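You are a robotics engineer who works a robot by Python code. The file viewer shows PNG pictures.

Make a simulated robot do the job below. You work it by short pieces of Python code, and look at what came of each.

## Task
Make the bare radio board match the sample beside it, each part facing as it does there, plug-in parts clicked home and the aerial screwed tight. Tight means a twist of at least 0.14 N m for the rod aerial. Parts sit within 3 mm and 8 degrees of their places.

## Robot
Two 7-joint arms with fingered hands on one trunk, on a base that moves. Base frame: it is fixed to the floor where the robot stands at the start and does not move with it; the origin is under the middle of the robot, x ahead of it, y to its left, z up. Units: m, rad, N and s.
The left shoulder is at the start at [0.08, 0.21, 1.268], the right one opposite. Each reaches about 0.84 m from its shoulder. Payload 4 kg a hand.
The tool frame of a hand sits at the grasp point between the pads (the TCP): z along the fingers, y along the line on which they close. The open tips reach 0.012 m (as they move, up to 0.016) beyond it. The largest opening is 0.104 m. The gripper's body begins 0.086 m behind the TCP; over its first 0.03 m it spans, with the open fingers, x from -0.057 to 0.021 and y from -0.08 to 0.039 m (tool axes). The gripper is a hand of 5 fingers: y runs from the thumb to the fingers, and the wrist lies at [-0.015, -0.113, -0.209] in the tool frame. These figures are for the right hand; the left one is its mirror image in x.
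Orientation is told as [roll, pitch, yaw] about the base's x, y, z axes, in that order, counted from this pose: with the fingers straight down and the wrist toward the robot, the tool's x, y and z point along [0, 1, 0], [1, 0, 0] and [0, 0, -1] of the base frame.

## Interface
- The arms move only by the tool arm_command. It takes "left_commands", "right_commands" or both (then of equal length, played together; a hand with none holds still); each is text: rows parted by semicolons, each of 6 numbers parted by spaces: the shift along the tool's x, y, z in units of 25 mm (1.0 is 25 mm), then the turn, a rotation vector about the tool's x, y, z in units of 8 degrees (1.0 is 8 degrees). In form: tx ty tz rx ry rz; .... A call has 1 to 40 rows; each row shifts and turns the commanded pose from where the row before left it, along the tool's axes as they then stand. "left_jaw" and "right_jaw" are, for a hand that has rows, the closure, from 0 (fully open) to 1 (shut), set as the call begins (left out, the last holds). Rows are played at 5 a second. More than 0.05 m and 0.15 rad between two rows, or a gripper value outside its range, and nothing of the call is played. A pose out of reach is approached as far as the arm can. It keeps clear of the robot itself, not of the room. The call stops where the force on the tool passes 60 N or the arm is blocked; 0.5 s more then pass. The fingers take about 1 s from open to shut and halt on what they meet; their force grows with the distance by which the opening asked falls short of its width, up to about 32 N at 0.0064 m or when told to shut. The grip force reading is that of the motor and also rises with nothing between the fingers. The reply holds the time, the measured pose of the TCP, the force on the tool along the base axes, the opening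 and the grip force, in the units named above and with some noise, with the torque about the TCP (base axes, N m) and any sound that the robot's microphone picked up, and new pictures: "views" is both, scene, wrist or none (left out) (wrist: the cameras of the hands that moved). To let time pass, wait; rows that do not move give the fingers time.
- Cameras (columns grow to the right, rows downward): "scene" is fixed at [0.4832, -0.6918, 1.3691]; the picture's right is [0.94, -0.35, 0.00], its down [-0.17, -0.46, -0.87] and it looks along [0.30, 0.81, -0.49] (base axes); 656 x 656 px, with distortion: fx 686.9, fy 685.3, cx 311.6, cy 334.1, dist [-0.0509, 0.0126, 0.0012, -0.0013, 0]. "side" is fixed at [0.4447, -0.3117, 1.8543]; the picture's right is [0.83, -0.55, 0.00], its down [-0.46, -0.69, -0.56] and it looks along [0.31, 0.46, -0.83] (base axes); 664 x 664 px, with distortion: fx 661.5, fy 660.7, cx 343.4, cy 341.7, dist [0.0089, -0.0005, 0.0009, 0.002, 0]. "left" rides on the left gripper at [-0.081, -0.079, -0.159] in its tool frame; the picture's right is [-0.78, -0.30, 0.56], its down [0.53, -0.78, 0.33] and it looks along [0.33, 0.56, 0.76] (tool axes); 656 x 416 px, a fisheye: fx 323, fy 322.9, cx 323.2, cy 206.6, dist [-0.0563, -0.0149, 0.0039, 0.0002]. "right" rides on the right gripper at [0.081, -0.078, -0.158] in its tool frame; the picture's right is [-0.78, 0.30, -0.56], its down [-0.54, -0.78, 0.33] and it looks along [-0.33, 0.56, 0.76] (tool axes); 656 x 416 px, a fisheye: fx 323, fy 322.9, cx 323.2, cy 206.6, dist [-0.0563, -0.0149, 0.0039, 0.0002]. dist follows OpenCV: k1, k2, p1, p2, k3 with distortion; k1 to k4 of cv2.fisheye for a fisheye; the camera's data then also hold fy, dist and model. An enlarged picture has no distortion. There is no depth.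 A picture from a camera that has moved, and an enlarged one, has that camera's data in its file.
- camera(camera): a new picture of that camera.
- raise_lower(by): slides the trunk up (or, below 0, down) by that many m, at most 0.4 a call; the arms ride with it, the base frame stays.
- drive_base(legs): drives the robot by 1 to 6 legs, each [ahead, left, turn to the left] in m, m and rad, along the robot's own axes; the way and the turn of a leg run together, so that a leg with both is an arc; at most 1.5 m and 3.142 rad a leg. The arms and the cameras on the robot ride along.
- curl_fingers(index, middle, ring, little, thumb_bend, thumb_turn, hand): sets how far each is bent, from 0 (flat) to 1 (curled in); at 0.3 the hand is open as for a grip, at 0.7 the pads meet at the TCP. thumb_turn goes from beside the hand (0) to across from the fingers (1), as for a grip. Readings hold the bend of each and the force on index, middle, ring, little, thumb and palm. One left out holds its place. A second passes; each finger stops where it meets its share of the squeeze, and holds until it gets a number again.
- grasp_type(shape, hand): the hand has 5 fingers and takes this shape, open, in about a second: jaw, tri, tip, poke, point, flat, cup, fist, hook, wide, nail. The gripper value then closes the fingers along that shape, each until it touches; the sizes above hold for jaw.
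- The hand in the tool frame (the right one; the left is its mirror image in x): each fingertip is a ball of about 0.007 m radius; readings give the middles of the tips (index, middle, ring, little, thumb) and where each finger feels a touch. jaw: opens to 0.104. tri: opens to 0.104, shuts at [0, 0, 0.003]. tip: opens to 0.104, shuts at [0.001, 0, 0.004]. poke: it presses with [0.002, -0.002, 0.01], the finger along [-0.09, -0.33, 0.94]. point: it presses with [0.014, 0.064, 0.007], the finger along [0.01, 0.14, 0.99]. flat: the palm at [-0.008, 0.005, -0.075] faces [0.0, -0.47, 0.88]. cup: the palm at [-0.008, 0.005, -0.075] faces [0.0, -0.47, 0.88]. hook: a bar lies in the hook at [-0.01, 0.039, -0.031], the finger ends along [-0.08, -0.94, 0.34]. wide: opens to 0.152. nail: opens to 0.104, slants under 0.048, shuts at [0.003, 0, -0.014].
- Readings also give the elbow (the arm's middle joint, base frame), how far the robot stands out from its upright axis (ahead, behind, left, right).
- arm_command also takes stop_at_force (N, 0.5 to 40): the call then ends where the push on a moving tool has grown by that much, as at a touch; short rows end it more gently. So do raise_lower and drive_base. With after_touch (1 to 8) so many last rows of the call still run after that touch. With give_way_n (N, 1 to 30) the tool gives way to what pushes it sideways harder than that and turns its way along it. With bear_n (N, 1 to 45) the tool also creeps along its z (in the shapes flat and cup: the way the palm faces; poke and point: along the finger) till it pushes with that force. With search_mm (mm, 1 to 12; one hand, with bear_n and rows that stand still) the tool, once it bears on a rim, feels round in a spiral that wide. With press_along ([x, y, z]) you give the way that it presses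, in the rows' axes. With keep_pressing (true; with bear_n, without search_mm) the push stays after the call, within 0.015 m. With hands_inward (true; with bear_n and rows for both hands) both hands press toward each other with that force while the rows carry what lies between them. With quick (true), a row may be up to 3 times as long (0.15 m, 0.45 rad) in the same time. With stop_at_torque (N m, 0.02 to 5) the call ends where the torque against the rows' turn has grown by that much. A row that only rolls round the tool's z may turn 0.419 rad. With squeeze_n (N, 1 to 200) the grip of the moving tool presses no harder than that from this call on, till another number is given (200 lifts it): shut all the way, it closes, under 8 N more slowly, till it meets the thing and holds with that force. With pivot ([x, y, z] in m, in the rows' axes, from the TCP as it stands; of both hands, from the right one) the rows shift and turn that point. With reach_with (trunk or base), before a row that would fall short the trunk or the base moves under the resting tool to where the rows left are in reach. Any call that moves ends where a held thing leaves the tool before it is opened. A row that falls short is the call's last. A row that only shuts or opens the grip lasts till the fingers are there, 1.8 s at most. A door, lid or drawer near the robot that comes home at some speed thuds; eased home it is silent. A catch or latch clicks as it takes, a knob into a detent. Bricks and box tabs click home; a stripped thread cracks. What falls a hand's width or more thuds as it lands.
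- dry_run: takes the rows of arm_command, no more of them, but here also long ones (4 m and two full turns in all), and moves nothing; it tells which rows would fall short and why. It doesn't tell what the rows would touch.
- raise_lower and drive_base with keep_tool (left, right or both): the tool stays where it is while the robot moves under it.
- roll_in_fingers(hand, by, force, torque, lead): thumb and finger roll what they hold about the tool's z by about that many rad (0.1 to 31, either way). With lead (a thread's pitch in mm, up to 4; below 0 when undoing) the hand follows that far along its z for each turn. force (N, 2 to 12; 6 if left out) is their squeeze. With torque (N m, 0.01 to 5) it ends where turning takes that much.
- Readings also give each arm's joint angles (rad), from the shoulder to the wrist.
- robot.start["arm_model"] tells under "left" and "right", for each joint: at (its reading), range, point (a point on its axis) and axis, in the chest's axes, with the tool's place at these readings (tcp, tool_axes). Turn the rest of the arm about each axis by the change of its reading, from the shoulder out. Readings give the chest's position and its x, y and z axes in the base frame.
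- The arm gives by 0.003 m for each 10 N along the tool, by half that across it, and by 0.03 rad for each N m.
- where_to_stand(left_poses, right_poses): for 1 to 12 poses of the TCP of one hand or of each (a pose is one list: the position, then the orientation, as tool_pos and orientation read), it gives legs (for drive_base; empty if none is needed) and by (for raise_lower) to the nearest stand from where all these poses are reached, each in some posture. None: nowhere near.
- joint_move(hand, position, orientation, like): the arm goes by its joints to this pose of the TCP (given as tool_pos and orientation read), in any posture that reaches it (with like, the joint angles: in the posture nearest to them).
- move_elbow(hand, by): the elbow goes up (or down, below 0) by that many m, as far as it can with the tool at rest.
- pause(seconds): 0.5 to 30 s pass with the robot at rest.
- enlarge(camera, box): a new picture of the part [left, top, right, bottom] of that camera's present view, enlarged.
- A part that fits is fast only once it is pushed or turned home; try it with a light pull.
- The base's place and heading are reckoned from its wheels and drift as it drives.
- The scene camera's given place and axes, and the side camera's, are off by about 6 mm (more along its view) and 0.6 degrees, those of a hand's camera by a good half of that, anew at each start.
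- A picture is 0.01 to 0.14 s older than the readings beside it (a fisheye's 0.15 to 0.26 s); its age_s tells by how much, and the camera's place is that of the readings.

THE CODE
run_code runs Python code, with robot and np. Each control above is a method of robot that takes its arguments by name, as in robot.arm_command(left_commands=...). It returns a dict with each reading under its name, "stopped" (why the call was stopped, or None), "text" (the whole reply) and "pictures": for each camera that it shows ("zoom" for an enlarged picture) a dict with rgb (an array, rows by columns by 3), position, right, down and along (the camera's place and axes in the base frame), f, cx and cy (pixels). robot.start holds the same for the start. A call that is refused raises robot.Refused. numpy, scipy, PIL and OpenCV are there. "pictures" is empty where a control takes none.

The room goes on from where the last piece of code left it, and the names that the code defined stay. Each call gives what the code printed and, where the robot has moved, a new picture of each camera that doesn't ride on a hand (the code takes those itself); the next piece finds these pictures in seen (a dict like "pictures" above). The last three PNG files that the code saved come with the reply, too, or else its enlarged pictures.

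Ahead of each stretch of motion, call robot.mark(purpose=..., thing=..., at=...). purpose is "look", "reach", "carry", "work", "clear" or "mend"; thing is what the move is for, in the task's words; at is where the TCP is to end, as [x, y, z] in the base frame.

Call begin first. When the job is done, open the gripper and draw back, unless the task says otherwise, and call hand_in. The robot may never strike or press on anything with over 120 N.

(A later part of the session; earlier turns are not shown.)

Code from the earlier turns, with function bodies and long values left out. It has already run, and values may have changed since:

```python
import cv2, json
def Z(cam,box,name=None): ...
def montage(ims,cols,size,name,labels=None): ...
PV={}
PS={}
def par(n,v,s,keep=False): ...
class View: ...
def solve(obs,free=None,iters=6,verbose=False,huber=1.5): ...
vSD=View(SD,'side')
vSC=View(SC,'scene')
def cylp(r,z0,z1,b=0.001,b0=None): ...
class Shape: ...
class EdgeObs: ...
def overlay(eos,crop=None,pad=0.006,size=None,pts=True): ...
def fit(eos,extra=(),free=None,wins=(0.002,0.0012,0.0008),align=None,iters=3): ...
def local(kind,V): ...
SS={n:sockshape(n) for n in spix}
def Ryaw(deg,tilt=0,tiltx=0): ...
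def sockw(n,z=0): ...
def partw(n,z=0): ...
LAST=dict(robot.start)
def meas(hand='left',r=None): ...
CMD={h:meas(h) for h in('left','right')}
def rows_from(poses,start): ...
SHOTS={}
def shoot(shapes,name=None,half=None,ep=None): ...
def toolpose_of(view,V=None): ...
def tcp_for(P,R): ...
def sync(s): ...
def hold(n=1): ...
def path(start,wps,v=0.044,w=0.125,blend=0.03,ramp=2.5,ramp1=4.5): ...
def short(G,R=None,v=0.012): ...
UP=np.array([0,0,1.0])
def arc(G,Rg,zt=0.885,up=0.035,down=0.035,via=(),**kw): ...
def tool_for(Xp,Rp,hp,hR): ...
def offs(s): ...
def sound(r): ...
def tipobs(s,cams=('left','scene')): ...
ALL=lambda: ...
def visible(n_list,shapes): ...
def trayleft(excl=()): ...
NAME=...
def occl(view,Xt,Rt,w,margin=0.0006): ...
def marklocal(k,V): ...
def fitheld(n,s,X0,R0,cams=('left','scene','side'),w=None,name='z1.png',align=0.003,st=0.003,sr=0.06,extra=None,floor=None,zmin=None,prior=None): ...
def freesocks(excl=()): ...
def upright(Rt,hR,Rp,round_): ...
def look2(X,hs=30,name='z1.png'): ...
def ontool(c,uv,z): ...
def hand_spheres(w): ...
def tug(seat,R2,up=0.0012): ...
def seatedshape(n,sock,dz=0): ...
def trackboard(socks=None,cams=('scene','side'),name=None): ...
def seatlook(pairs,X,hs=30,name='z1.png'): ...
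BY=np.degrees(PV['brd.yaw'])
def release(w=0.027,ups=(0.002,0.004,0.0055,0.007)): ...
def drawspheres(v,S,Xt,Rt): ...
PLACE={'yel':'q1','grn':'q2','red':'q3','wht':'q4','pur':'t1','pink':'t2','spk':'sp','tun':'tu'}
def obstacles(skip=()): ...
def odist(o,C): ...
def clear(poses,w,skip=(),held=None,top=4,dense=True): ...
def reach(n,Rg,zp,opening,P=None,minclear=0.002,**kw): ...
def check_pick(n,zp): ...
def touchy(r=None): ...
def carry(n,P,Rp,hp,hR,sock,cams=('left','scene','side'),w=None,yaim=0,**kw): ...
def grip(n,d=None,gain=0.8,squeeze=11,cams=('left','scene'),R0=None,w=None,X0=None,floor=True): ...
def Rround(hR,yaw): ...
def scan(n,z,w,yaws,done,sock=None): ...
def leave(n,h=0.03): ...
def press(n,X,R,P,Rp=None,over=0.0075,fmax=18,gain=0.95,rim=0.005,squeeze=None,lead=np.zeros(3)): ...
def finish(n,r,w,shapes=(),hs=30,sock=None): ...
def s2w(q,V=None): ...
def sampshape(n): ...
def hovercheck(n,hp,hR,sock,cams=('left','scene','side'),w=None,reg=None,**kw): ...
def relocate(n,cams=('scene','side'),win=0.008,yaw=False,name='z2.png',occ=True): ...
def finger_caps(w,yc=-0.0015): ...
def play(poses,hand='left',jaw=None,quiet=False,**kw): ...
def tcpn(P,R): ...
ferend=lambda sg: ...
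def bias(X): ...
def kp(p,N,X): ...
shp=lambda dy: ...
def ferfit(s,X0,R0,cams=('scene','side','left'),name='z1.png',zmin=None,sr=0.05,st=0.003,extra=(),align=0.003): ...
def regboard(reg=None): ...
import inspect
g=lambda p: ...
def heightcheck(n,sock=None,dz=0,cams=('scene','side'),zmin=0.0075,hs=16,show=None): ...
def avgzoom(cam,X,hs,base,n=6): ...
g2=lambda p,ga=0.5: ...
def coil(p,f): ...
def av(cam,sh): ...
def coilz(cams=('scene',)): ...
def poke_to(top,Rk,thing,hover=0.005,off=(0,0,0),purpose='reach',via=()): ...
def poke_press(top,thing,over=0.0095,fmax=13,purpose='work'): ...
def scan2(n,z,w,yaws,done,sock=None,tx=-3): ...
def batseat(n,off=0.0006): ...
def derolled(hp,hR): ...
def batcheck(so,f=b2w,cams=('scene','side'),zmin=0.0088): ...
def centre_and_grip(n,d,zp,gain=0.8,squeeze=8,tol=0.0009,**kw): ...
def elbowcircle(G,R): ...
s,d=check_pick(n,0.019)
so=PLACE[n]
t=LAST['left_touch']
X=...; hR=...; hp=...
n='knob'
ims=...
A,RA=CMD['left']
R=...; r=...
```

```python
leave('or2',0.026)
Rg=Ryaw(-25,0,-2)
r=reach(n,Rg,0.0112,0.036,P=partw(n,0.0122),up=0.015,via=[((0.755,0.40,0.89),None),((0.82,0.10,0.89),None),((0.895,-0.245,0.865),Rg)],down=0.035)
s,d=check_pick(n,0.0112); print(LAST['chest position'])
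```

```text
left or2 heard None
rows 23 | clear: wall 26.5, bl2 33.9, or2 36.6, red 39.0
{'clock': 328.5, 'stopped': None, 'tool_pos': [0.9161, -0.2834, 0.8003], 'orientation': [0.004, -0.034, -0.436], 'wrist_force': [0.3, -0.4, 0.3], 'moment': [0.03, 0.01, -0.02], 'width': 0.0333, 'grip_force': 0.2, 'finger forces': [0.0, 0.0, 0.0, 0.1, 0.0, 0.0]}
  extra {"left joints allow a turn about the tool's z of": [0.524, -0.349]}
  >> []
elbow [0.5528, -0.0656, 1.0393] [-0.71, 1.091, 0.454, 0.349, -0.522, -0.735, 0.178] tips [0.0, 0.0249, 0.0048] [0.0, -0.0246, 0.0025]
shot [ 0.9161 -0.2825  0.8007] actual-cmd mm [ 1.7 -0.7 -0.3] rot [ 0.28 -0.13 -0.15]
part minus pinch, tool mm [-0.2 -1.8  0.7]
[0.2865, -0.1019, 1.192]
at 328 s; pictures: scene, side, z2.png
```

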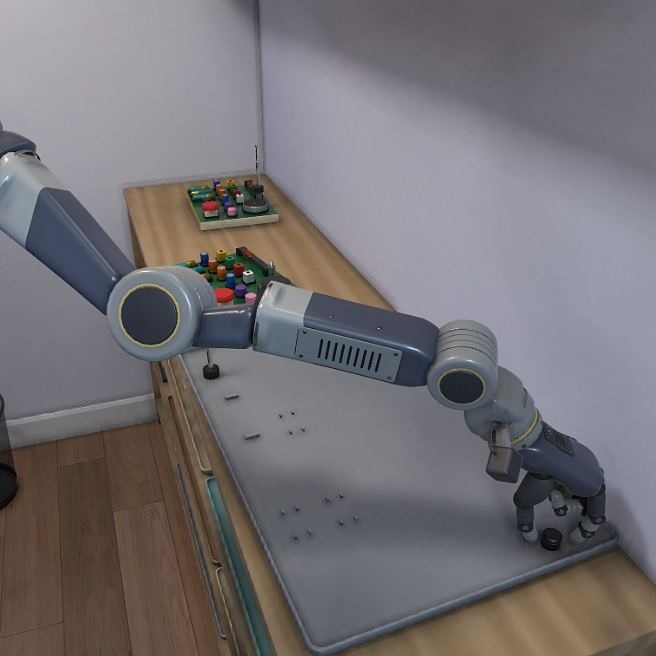

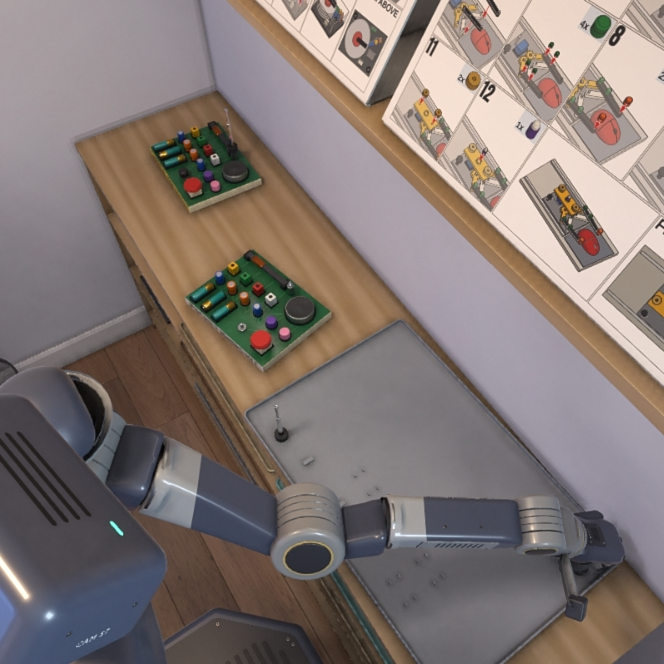

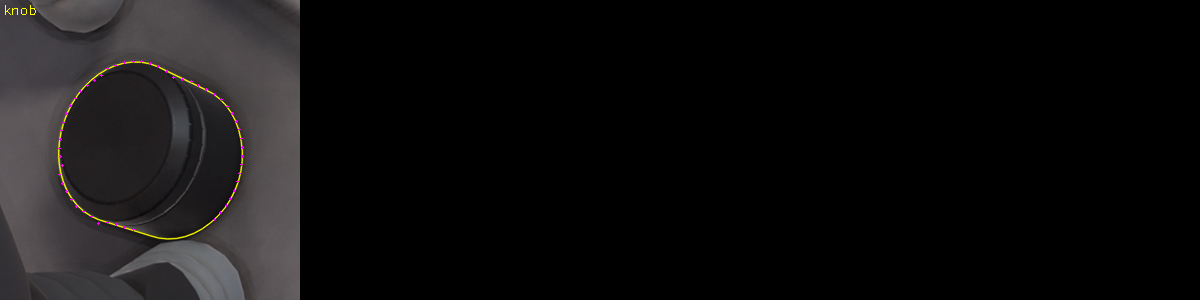

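```python
hp,hR=grip(n,d=d,gain=0.75,squeeze=8)
```

```text
{'clock': 330.4, 'stopped': None, 'tool_pos': [0.9142, -0.2832, 0.8012], 'orientation': [0.002, -0.034, -0.436], 'wrist_force': [-0.1, -0.3, -0.5], 'moment': [-0.01, -0.02, -0.01], 'width': 0.0149, 'grip_force': 8.0, 'finger forces': [7.5, 0.0, 0.0, 0.0, 7.6, 0.1]}
  extra {'left_mean force': [0.21, 0.01, -0.09], 'left_touch': [[0.0008, 0.009, 0.005], None, None, None, [-0.0012, -0.0132, 0.0037]], 'right_mean force': [-0.05, 0.09, -0.05], "left joints allow a turn about the tool's z of": [0.524, -0.349]}
  >> []
held knob base [ 0.9135 -0.2818  0.7854] tilt/yaw [-0.6 -0.  -0. ] in tool mm [-0.7 -2.7 14.9] sd [0.26, 0.24, 0.28] [1.1, 1.3, 3.2]
shot [ 0.9157 -0.2821  0.8004] actual-cmd mm [ 2.6 -0.8 -0. ] rot [ 0.27 -0.09 -0.16]
at 330 s; pictures: scene, side, z3.png
```

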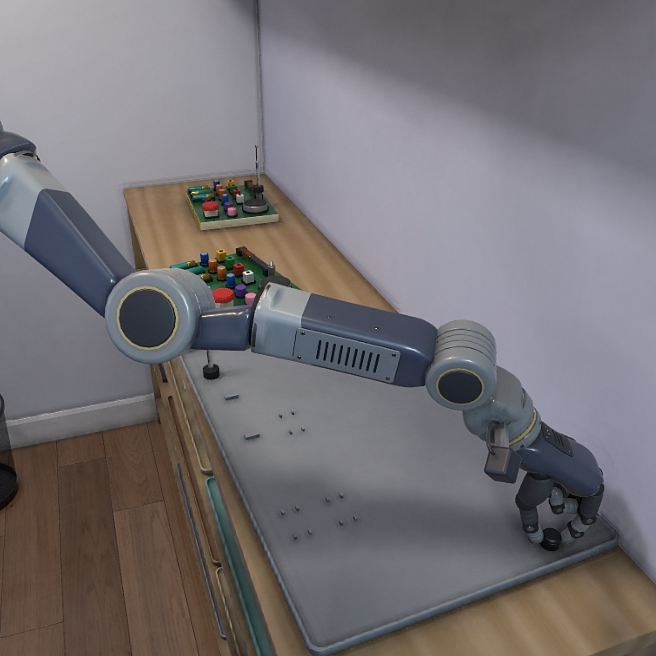

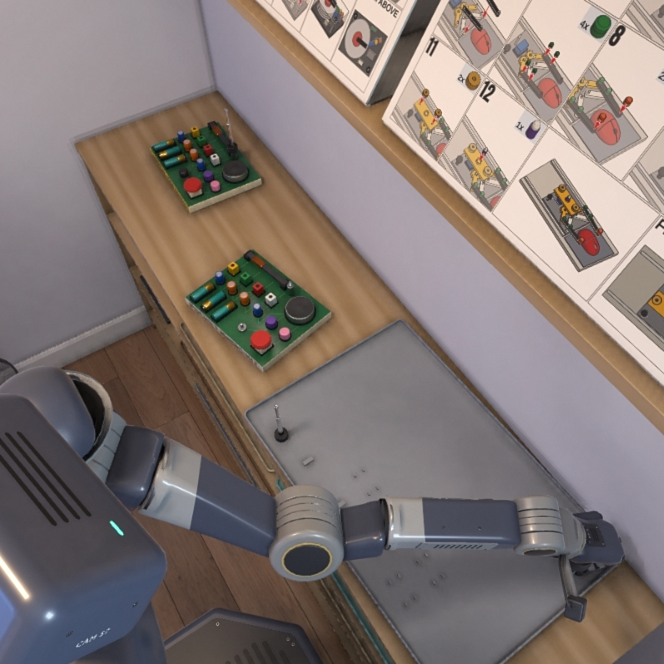

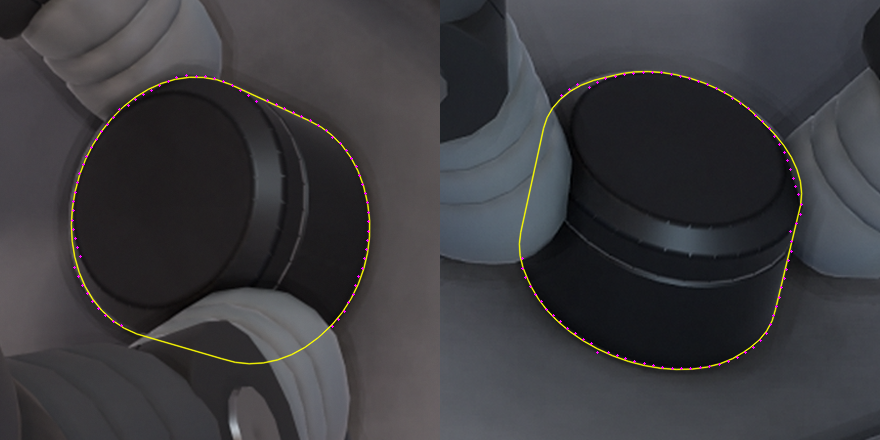

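```python
scan2('knob',0.0061+0.0105,0.031,[-40,-30,-20,-10,0,15,30],[],tx=-2)
print('pot' in SS, [(k,round(PV[k]*1e3,2)) for k in PV if 'pot' in k or 'shaft' in k])
```

```text
knob -40 potshaft 10.3, pur 12.5, dial 17.3, bl2 19.5
   knob -30 potshaft 10.3, pur 12.6, bl2 14.3, dial 22.9
   knob -20 bl2 9.3, potshaft 10.3, pur 14.2, dial 28.1
   knob -10 bl2 4.9, potshaft 10.3, pur 17.2, or2 28.8
   knob 0 bl2 1.9, potshaft 10.3, pur 21.1, or2 28.3
   knob 15 bl2 1.2, potshaft 10.3, or2 25.2, pur 27.9
   knob 30 bl2 5.3, potshaft 10.3, or2 19.4, dial 22.3
True [('k_pot.x', np.float64(691.44)), ('k_pot.y', np.float64(414.16)), ('k_pot.z', np.float64(820.84)), ('s_pot.x', np.float64(-59.73)), ('s_pot.y', np.float64(-24.55))]
at 330 s; pictures: none, as the robot has not moved
```

```python
so='pot'
X,R,hp,hR=carry(n,sockw(so,0.0195),Rround(hR,BY-28),hp,hR,so,via=[((0.885,-0.23,0.875),None),((0.775,0.17,0.892),None),((0.71,0.375,0.888),Ryaw(BY-28,0,-2))],down=0.035)
```

```text
rows 23 | clear: potshaft 2.4, bl2 18.4, pur 23.4, dial 25.7
{'clock': 336.2, 'stopped': None, 'tool_pos': [0.6962, 0.4139, 0.8394], 'orientation': [0.018, -0.028, -0.292], 'wrist_force': [0.7, 0.4, 0.5], 'moment': [0.0, 0.02, 0.02], 'width': 0.015, 'grip_force': 8.1, 'finger forces': [7.8, 0.0, 0.0, 0.0, 7.7, 0.0]}
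  extra {'left_touch': [[0.0005, 0.0097, 0.0048], None, None, None, [-0.001, -0.0127, 0.003]], "left joints allow a turn about the tool's z of": [2.269, -4.189]}
  >> []
elbow [0.5338, 0.1753, 0.9558] [0.463, 0.698, 0.883, 1.375, 0.157, -1.806, -1.484]
shot [0.6961 0.4138 0.8404] actual-cmd mm [-0.4 -1.   3.7] rot [ 0.23 -0.02 -0.31]
held knob base [0.695  0.4144 0.8241] tilt/yaw [0.5 3.6 8.5] in tool mm [-0.  -1.7 16.2] sd [0.16, 0.17, 0.15] [1.0, 1.3, 3.1]
from socket (board axes, mm) [ 0.58 -0.75 21.99] board yaw 11.5
at 336 s; pictures: scene, side, z2.png, z1.png
```

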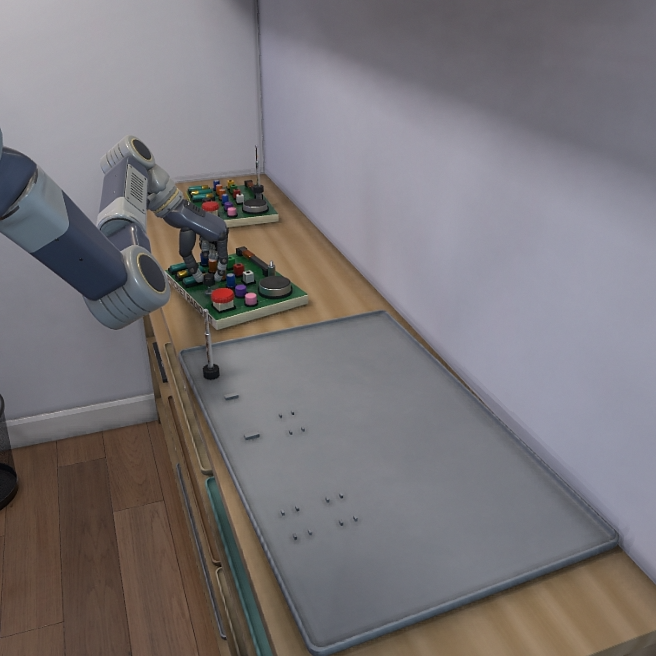

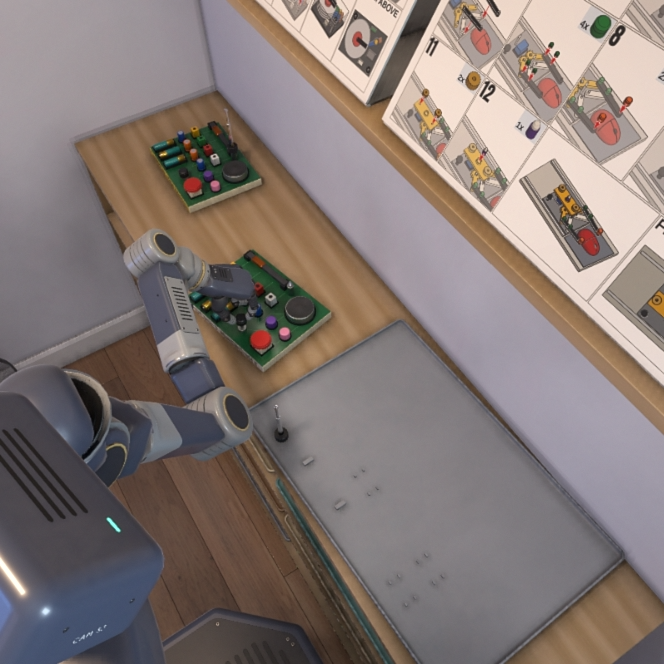

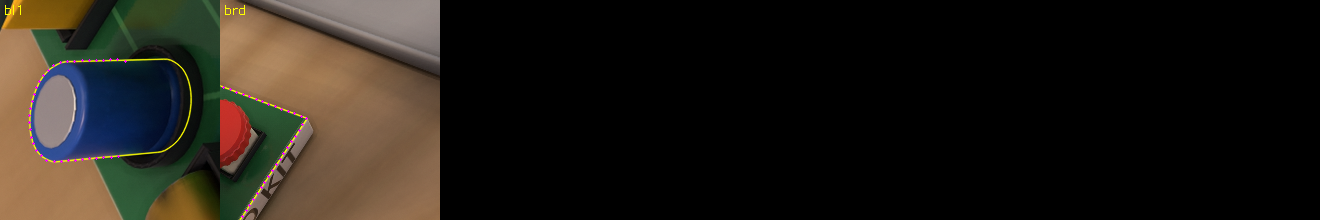

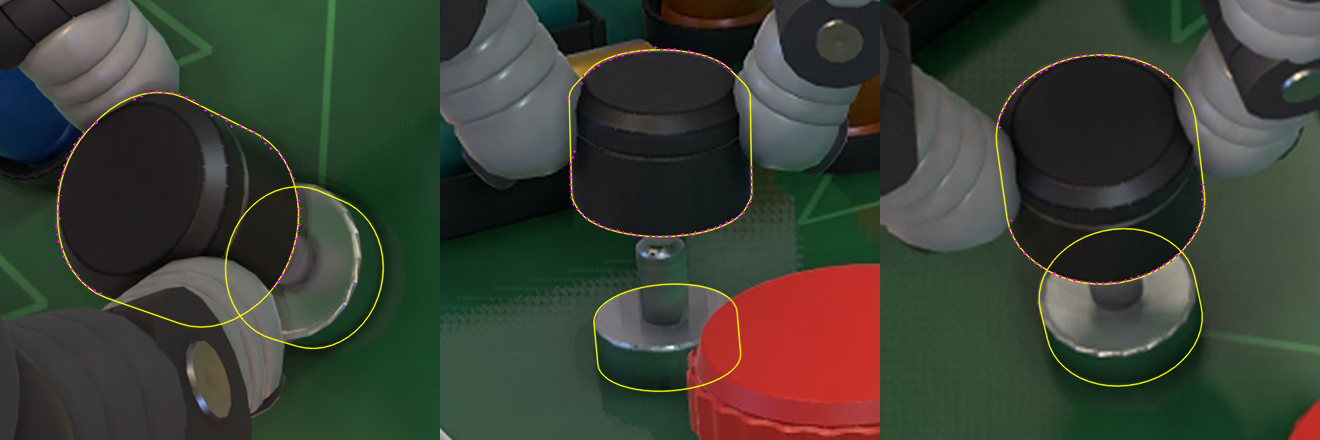

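```python
r=press(n,X,R,sockw(so,0.0061),rim=0.010,gain=0.8,squeeze=11,over=0.0085)
finish(n,r,0.031,shapes=[seatedshape(n,so,0.0061)],hs=20)
```

```text
{'clock': 339.2, 'stopped': None, 'tool_pos': [0.697, 0.4144, 0.8206], 'orientation': [0.036, -0.081, -0.283], 'wrist_force': [-2.6, 0.8, 11.2], 'moment': [0.0, 0.02, 0.01], 'width': 0.0163, 'grip_force': 11.1, 'finger forces': [12.3, 0.0, 0.0, 0.0, 13.2, 0.1]}
  extra {'left_touch': [[0.0001, 0.0092, 0.0047], None, None, None, [0.0003, -0.0129, 0.003]], "left joints allow a turn about the tool's z of": [2.269, -4.363], 'heard': 'snap'}
  >> ['heard: snap']
seat z expected 0.8245 now 0.8206
released 0.0311 [0.0, 0.1, 0.0, 0.0, 0.1, 0.0] [0.0, 0.3, -0.6] [0.6948, 0.4144, 0.8223] HEARD None 340.5
at 340 s; pictures: scene, side, z1.png
```

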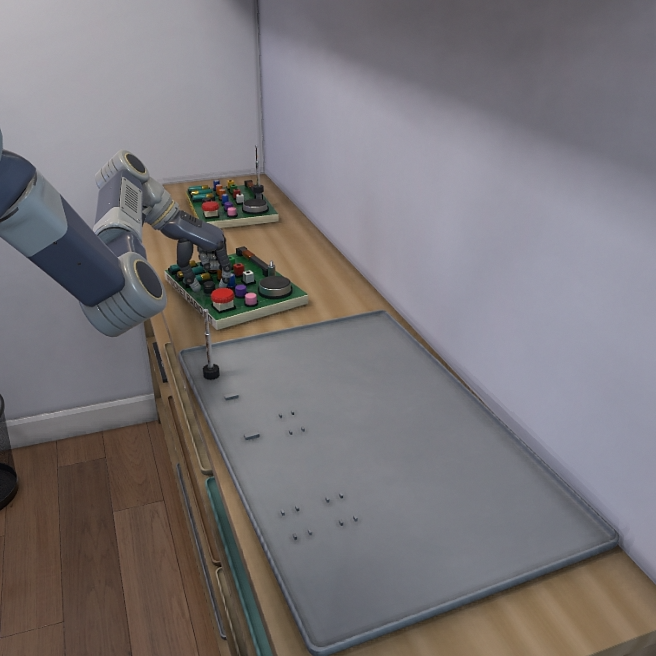

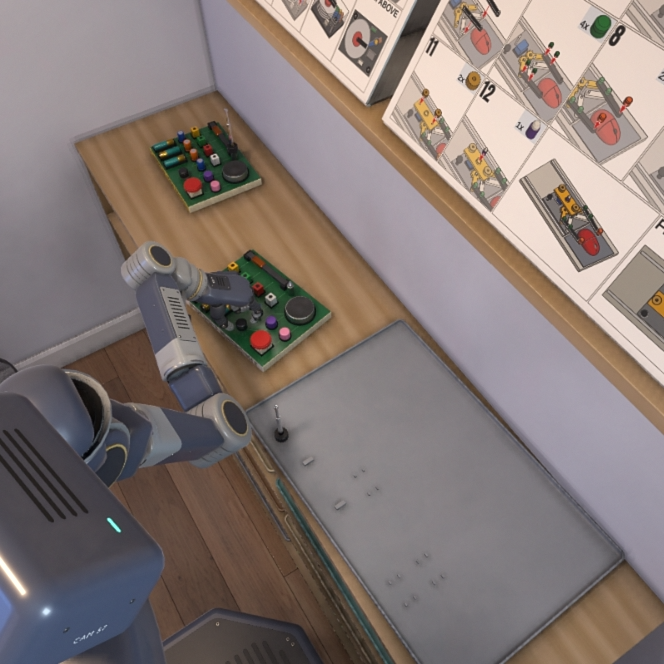

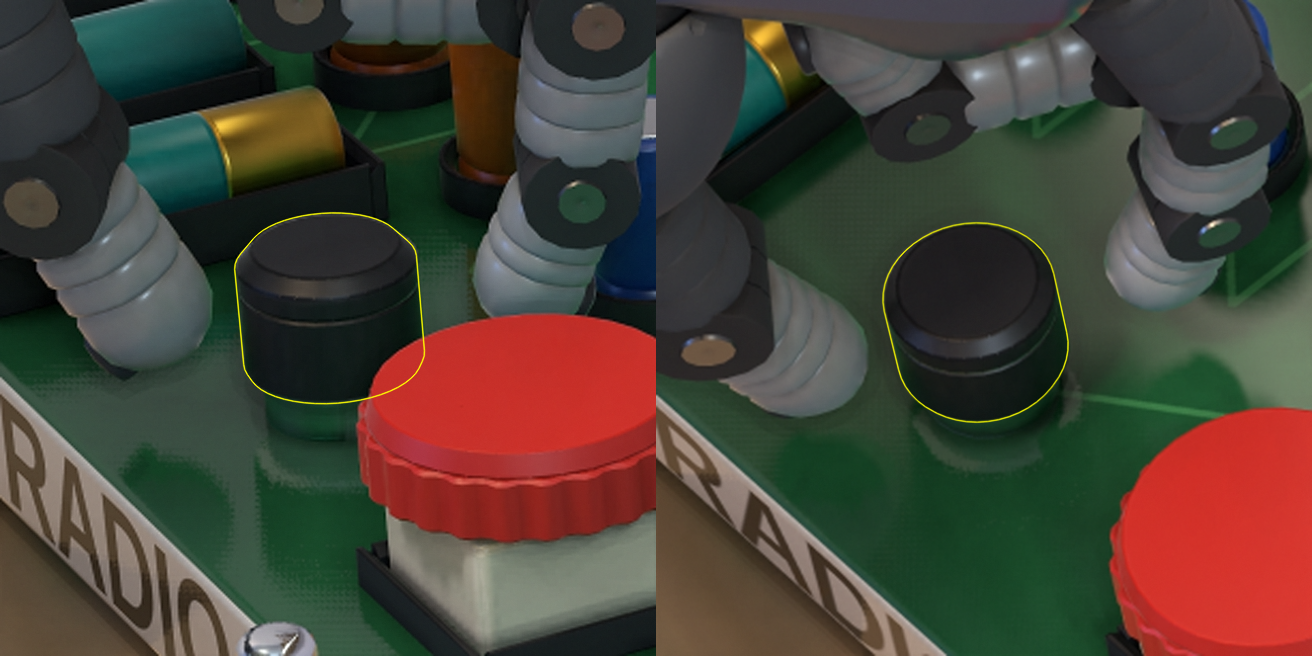

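```python
n='nut'; print(partw(n),PV['nut.a'],PV['nut.h'],[(k,PV[k]) for k in PV if 'rod' in k or 'post' in k or 'pin.' in k])
P0=partw(n)
ims=[]
for z in(0.012,0.05,0.095):
    p=avgzoom('scene',P0+UP*z,20,vSC.cal(),4); im=g2(p,0.7); v=View(dict(p,rgb=im),'scene')
    for zz in np.arange(0,0.12,0.01):
        u=v.proj(np.array([P0+UP*zz]))[0]; cv2.line(im,(int(u[0])+60,int(u[1])),(int(u[0])+80,int(u[1])),(255,0,0),1); cv2.putText(im,str(int(round(zz*1e3))),(int(u[0])+84,int(u[1])+4),0,0.5,(255,0,0),1)
    ims.append(im)
ims.append(g2(avgzoom('side',P0+UP*0.05,26,vSD.cal(),4),0.7))
ims.append(g2(avgzoom('scene',sockw('post',0.032),10,vSC.cal(),6),0.8)); ims.append(g2(avgzoom('side',s2w([0.0662,-0.0295,0.08]),26,vSD.cal(),4),0.7))
montage(ims,3,600,'z1.png')
```

```text
[0.6418 0.1794 0.7855] 0.012302551069239864 0.013639168428502638 [('k_post.x', np.float64(0.8148118197179227)), ('k_post.y', np.float64(0.43535026107646363)), ('k_post.z', np.float64(0.8423014023651253)), ('s_post.x', np.float64(0.0662272716971334)), ('s_post.y', np.float64(-0.029482795973511996))]
at 340 s; pictures: z1.png
```

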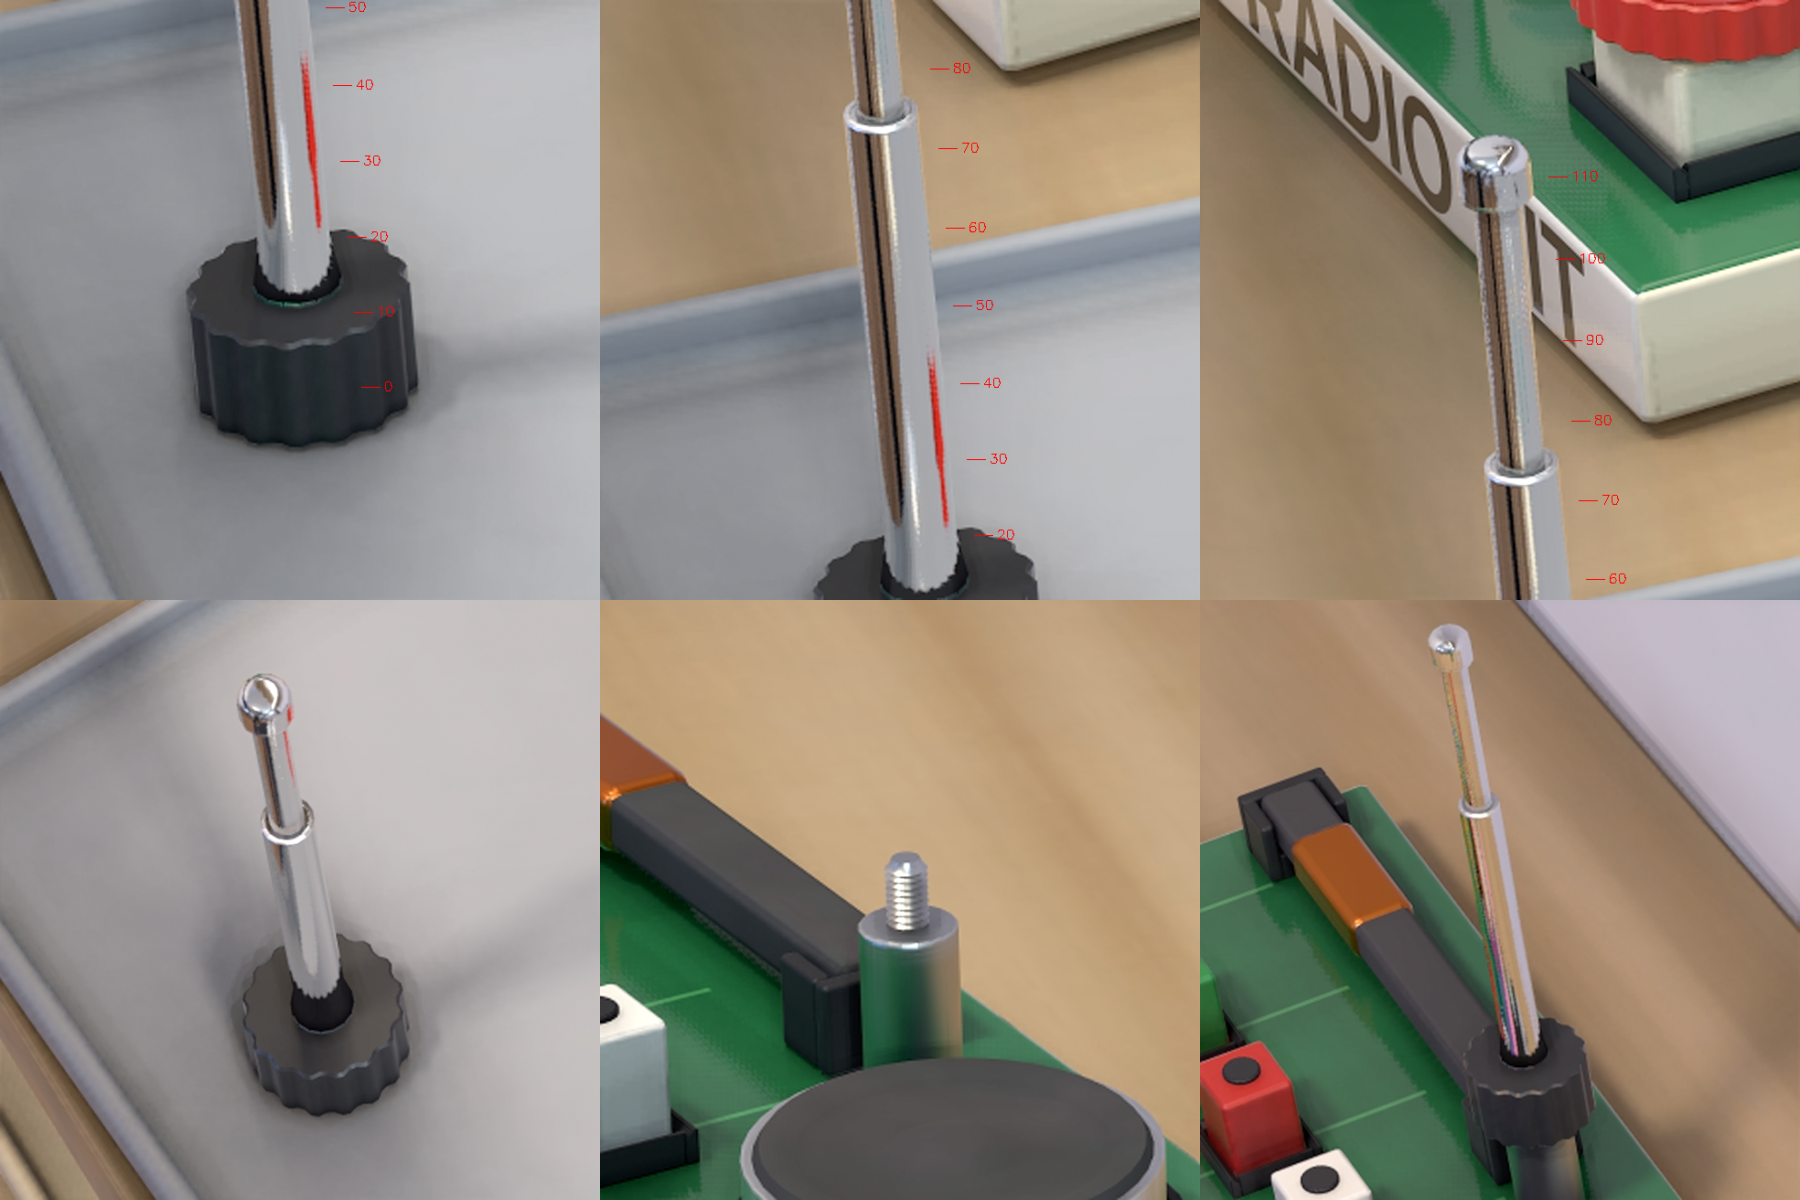

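```python
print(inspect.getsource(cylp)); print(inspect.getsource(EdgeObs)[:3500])
A,RA=CMD['left']
for yaw in(-20,0,20,40,60):
    R=Ryaw(yaw,0,-3); G=tcp_for(partw(n,0.097),R); R2=Ryaw(40,0,-3); G2=tcp_for(sockw('post',0.028+0.097),R2)
    r=robot.dry_run(left_commands=rows_from([(A+UP*0.10,RA),(G+UP*0.045,R),(G,R),(G+UP*0.08,R),(G2+UP*0.03,R2),(G2,R2)],CMD['left'])); print(yaw,r['text'][:200].split('\n')[0])
```

```text
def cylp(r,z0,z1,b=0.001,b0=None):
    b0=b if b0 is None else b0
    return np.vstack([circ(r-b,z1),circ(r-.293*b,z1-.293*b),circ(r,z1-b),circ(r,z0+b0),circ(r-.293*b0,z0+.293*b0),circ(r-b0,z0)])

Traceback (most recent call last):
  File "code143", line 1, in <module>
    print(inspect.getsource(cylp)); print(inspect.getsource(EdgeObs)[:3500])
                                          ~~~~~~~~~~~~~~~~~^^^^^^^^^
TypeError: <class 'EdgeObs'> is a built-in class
at 340 s; pictures: none, as the robot has not moved
```

```python
A,RA=CMD['left']
for yaw in(-20,0,20,40,60):
    R=Ryaw(yaw,0,-3); G=tcp_for(partw(n,0.097),R); R2=Ryaw(40,0,-3); G2=tcp_for(sockw('post',0.028+0.097),R2)
    r=robot.dry_run(left_commands=rows_from([(A+UP*0.10,RA),(G+UP*0.045,R),(G,R),(G+UP*0.08,R),(G2+UP*0.03,R2),(G2,R2)],CMD['left'])); print(yaw,r['text'][:300].split('\n')[0])
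```

```text
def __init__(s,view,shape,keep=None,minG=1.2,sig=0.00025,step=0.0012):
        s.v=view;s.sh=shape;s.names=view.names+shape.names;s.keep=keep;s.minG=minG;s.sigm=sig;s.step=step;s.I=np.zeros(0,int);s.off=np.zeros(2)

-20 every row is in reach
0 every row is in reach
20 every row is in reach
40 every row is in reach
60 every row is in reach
at 340 s; pictures: scene, side
```

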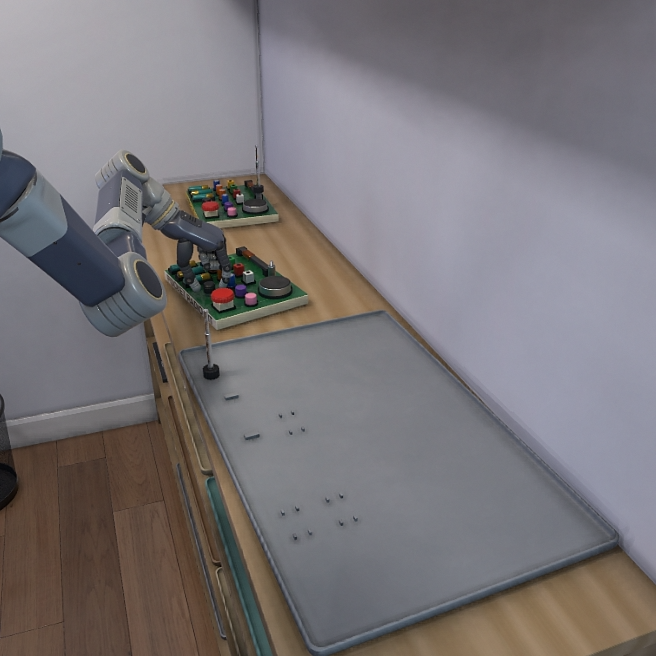

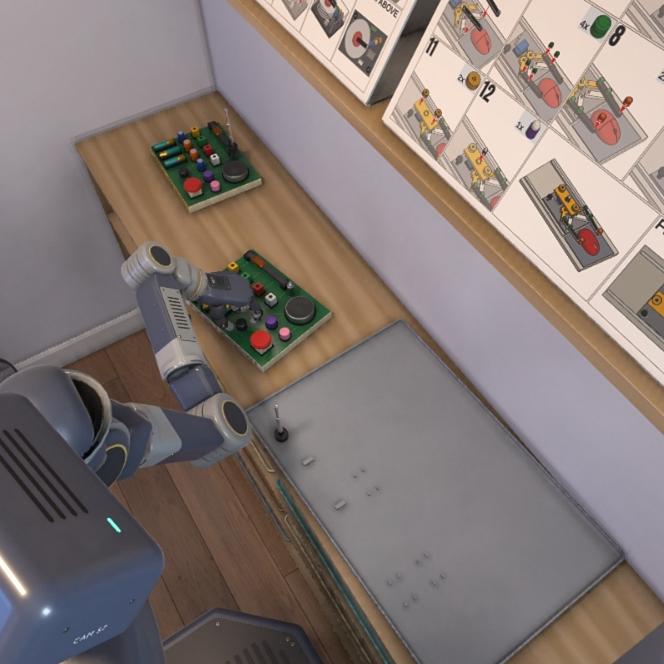

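```python
for a,v0,sg in(('ar.r1',0.004,0.0005),('ar.z1',0.074,0.002),('ar.r2',0.0026,0.0005),('ar.r3',0.0036,0.0005),('ar.z2',0.1085,0.002),('ar.z3',0.114,0.002)): par(a,v0,sg)
ARN=['ar.r1','ar.z1','ar.r2','ar.r3','ar.z2','ar.z3']
ARP={'nut':lambda V:local('nut',V),'low':lambda V:cylp(V['ar.r1'],0.018,V['ar.z1'],0.0005),'up':lambda V:cylp(V['ar.r2'],V['ar.z1'],V['ar.z2'],0.0001),'cap':lambda V:cylp(V['ar.r3'],V['ar.z2'],V['ar.z3'],0.0016,0.0003)}
def aerfit(X0,R0,s=None,cams=('scene','side','left'),st=0.002,sr=0.02,zc=0.05,parts=('nut','low','up','cap'),free=(),w=None,name='z1.png',align=0.002,extra=(),shotfree=True,sz=None,sig=0.00025):
    for i in range(3): par(f'H.t{i}',0,st); par(f'H.r{i}',0,sr)
    if sz: PS['H.t2']=sz
    HN=[f'H.{a}{i}' for a in 'tr' for i in range(3)]; c=np.array([0,0,zc])
    def pose(V):
        R=cv2.Rodrigues(np.array([V['H.r0'],V['H.r1'],0.]))[0]@R0
        return X0+R0@c+[V[f'H.t{i}'] for i in range(3)]-R@c,R
    def mk(k):
        def fn(V): X,R=pose(V); return ARP[k](V)@R.T+X
        return Shape(k,fn,HN+ARN)
    shs={k:mk(k) for k in parts}; es=[]; ims=[]; groups=[]
    Xt,Rt=toolpose_of(SHOTS[s]['view']) if s else meas(); S0=hand_spheres(w or max(LAST['left_width'],0.004))
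    for cam in cams:
        if cam=='left' and not s: continue
        base={'left':SHOTS[s]['view'] if s else None,'scene':vSC,'side':vSD}[cam]; S=S0[S0[:,2]>-0.13] if cam=='left' else S0; C=S[:,:3]@Rt.T+Xt
        for grp in(('nut','low'),('up','cap')):
            grp=[k for k in grp if k in parts]
            if not grp: continue
            Xa=np.vstack([shs[k].fn(PV) for k in grp]); uv=base.proj(Xa); h=max(24,(uv.max(0)-uv.min(0)).max()/2+12); m=(uv.max(0)+uv.min(0))/2
            W,H_=(656,416) if cam=='left' else (656,656); u0,v0=np.clip(m[0],h,W-h),np.clip(m[1],h,H_-h)
            v=View(Z(cam,[round(u0-h),round(v0-h),round(u0+h),round(v0+h)]),cam,s if cam=='left' else None); o=v.pose()[1]; g_=[]
            for k in grp:
                def keep(p,N,X,o=o,C=C,S=S,k=k,v=v):
                    d=X-o; L=np.linalg.norm(d,axis=1); d=d/L[:,None]; t=np.minimum((C-o)@d.T,L[None]-0.004)
                    ok=(np.linalg.norm(o+t[...,None]*d[None]-C[:,None],axis=-1)>S[:,3:]+0.0003).all(0)
                    Xp,Rp_=pose(PV); z=(X-Xp)@Rp_[:,2]; ax=v.proj(np.array([Xp,Xp+Rp_[:,2]*0.11])); e=(ax[1]-ax[0]); e/=np.linalg.norm(e); al=N@e
                    if k=='nut': ok&=~((al>0.8))
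                    if k=='low': ok&=(np.abs(al)<0.3)&(z>0.028)
                    if k=='up': ok&=(np.abs(al)<0.3)&(z>PV['ar.z1']+0.004)&(z<PV['ar.z2']-0.003)
                    if k=='cap': ok&=al>-0.4
                    return ok
                g_.append(EdgeObs(v,shs[k],keep=keep,step=0.0008,minG=0.7,sig=sig))
            es+=g_; groups.append(g_)
    ex=[e for k,e in SHOTS[s]['eo'].items() if len(e.I)] if s else []
    fr=lambda a:a.startswith('H.') or (s and shotfree and a.startswith(s+'.')) or a in free
    nuts=[e for e in es if e.sh.name=='nut']
    for e in nuts: e.align(align); e.robust0=False; e.find(0.0012)
    if nuts: solve(nuts+ex,fr,3)
    for e in es: e.robust0=True
    sd=fit(es,ex,free=fr,wins=(0.0015,0.001,0.0007,0.0005)); X,R=pose(PV)
    montage([overlay(g_+[EdgeObs(g_[0].v,x) for x in extra]) for g_ in groups],len(groups)//2 if len(groups)>3 else len(groups),520,name)
    print('aerial base',X,'lean x,y deg',np.degrees(R[:2,2]).round(2),'sd',[float(round(sd[f'H.t{i}']*1e3,2)) for i in range(3)])
    if s:
        Xt,Rt=toolpose_of(SHOTS[s]['view']); a=Rt.T@R[:,2]; q=Rt.T@(X-Xt); L=(0.0035-q[2])/a[2]; print('rod at pinch level, tool mm',((q+a*L)*1e3).round(2),'height on rod',round(L*1e3,1),'axis in tool',a.round(3))
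    return X,R
X,R=aerfit(partw(n),np.eye(3),st=0.0005,sr=0.002,sz=0.0001,zc=0.007,free=ARN); print({a:round(PV[a]*1e3,2) for a in ARN})
```

```text
aerial base [0.6419 0.1794 0.7854] lean x,y deg [0.05 0.  ] sd [0.06, 0.13, 0.09]
{'ar.r1': np.float64(3.64), 'ar.z1': np.float64(74.28), 'ar.r2': np.float64(2.4), 'ar.r3': np.float64(3.36), 'ar.z2': np.float64(107.43), 'ar.z3': np.float64(113.82)}
at 340 s; pictures: z1.png
```

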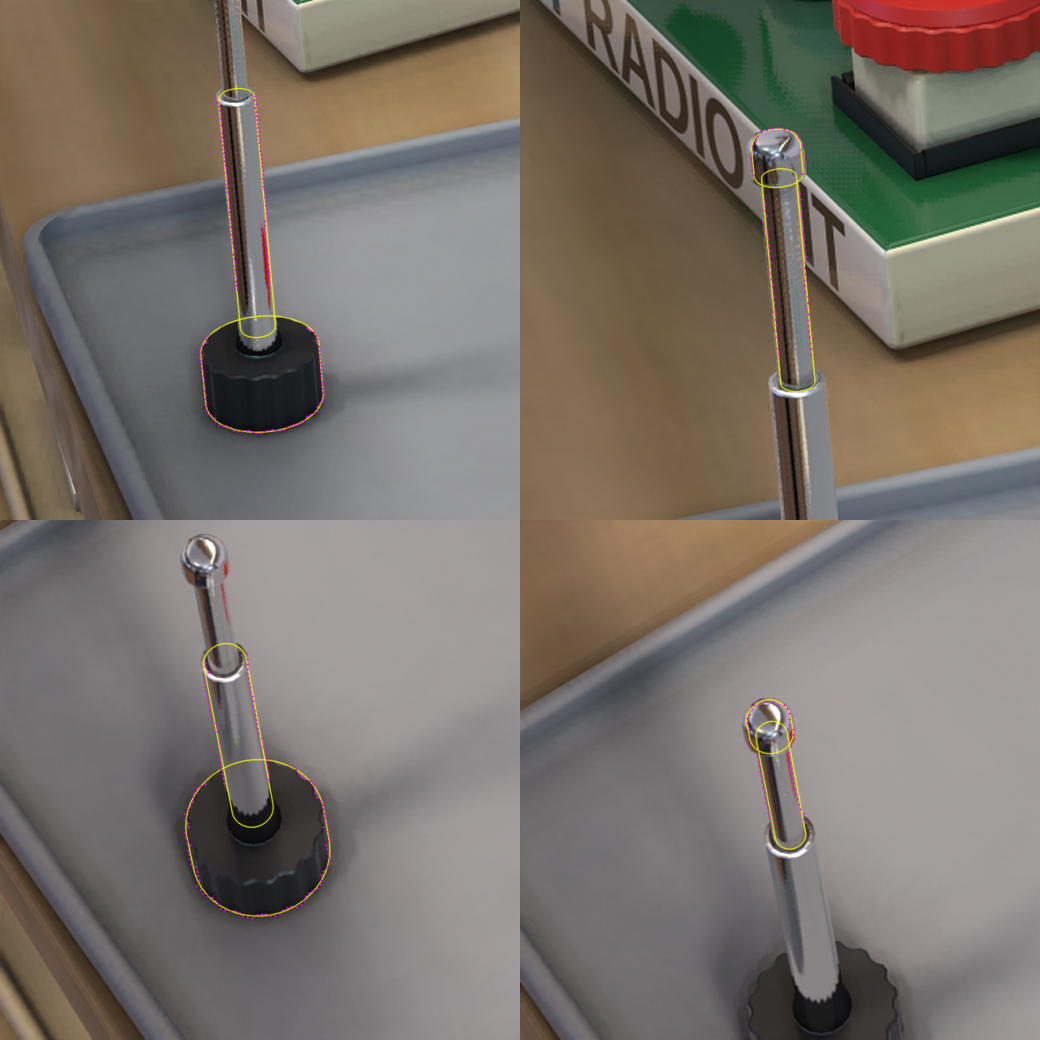

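```python
Rg=Ryaw(15,0,-3); PINR=np.array([-0.0006,-0.0006,0.0035])
G=partw(n,0.1005)-Rg@PINR+[-0.0005,0.0005,0]; A,RA=CMD['left']
pp=path(CMD['left'],[(A+UP*0.045,RA),(np.array([0.685,0.36,0.925]),None),(np.array([0.648,0.215,0.945]),Rg),(G+UP*0.04,Rg),(G,Rg)])
print(len(pp),clear(pp[1:-6],0.031,skip=['knob']),'|',clear(pp[-6:],0.031,skip=[]))
r=robot.dry_run(left_commands=rows_from(pp,CMD['left'])); assert r['text'].startswith('every row'),r['text']
robot.mark(purpose='reach',thing=NAME[n],at=G.round(4).tolist())
r=play(pp+pp[-1:]); sound(r); print(r['left_elbow'],r['left_fingertips'])
s=shoot([]); offs(s)
X,R=aerfit(partw(n),np.eye(3),s,st=0.0002,sr=0.001,sz=0.0001,zc=0.007); offs(s)
```

```text
12 bl2 27.6, dial 29.4, pur 32.8, tun 38.4 | rod 9.3, nut 79.7, blk1 106.0, dial 135.0
{'clock': 343.3, 'stopped': None, 'tool_pos': [0.6406, 0.1794, 0.8903], 'orientation': [0.002, -0.051, 0.264], 'wrist_force': [-0.4, 0.7, 0.1], 'moment': [-0.02, 0.0, -0.05], 'width': 0.0313, 'grip_force': 0.0, 'finger forces': [0.0, 0.1, 0.0, 0.1, 0.0, 0.0]}
  extra {"left joints allow a turn about the tool's z of": [2.269, -4.014]}
  >> []
[0.2773, 0.1703, 0.9103] [[0.0004, 0.0232, 0.0035], [0.0094, -0.0039, -0.0474], [0.0257, -0.0072, -0.055], [0.0359, -0.0077, -0.0623], [0.0002, -0.0233, 0.0025]]
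shot [0.6414 0.1803 0.8896] actual-cmd mm [-0.2 -0.2  0.1] rot [ 0.29 -0.04  0.07]
aerial base [0.6419 0.1793 0.7855] lean x,y deg [ 0.05 -0.07] sd [0.05, 0.1, 0.08]
rod at pinch level, tool mm [-0.77  0.44  3.5 ] height on rod 101.8 axis in tool [ 0.002  0.054 -0.999]
shot [0.6412 0.1798 0.8907] actual-cmd mm [-0.3 -0.8  1.2] rot [0.2  0.01 0.06]
at 343 s; pictures: scene, side, z1.png
```

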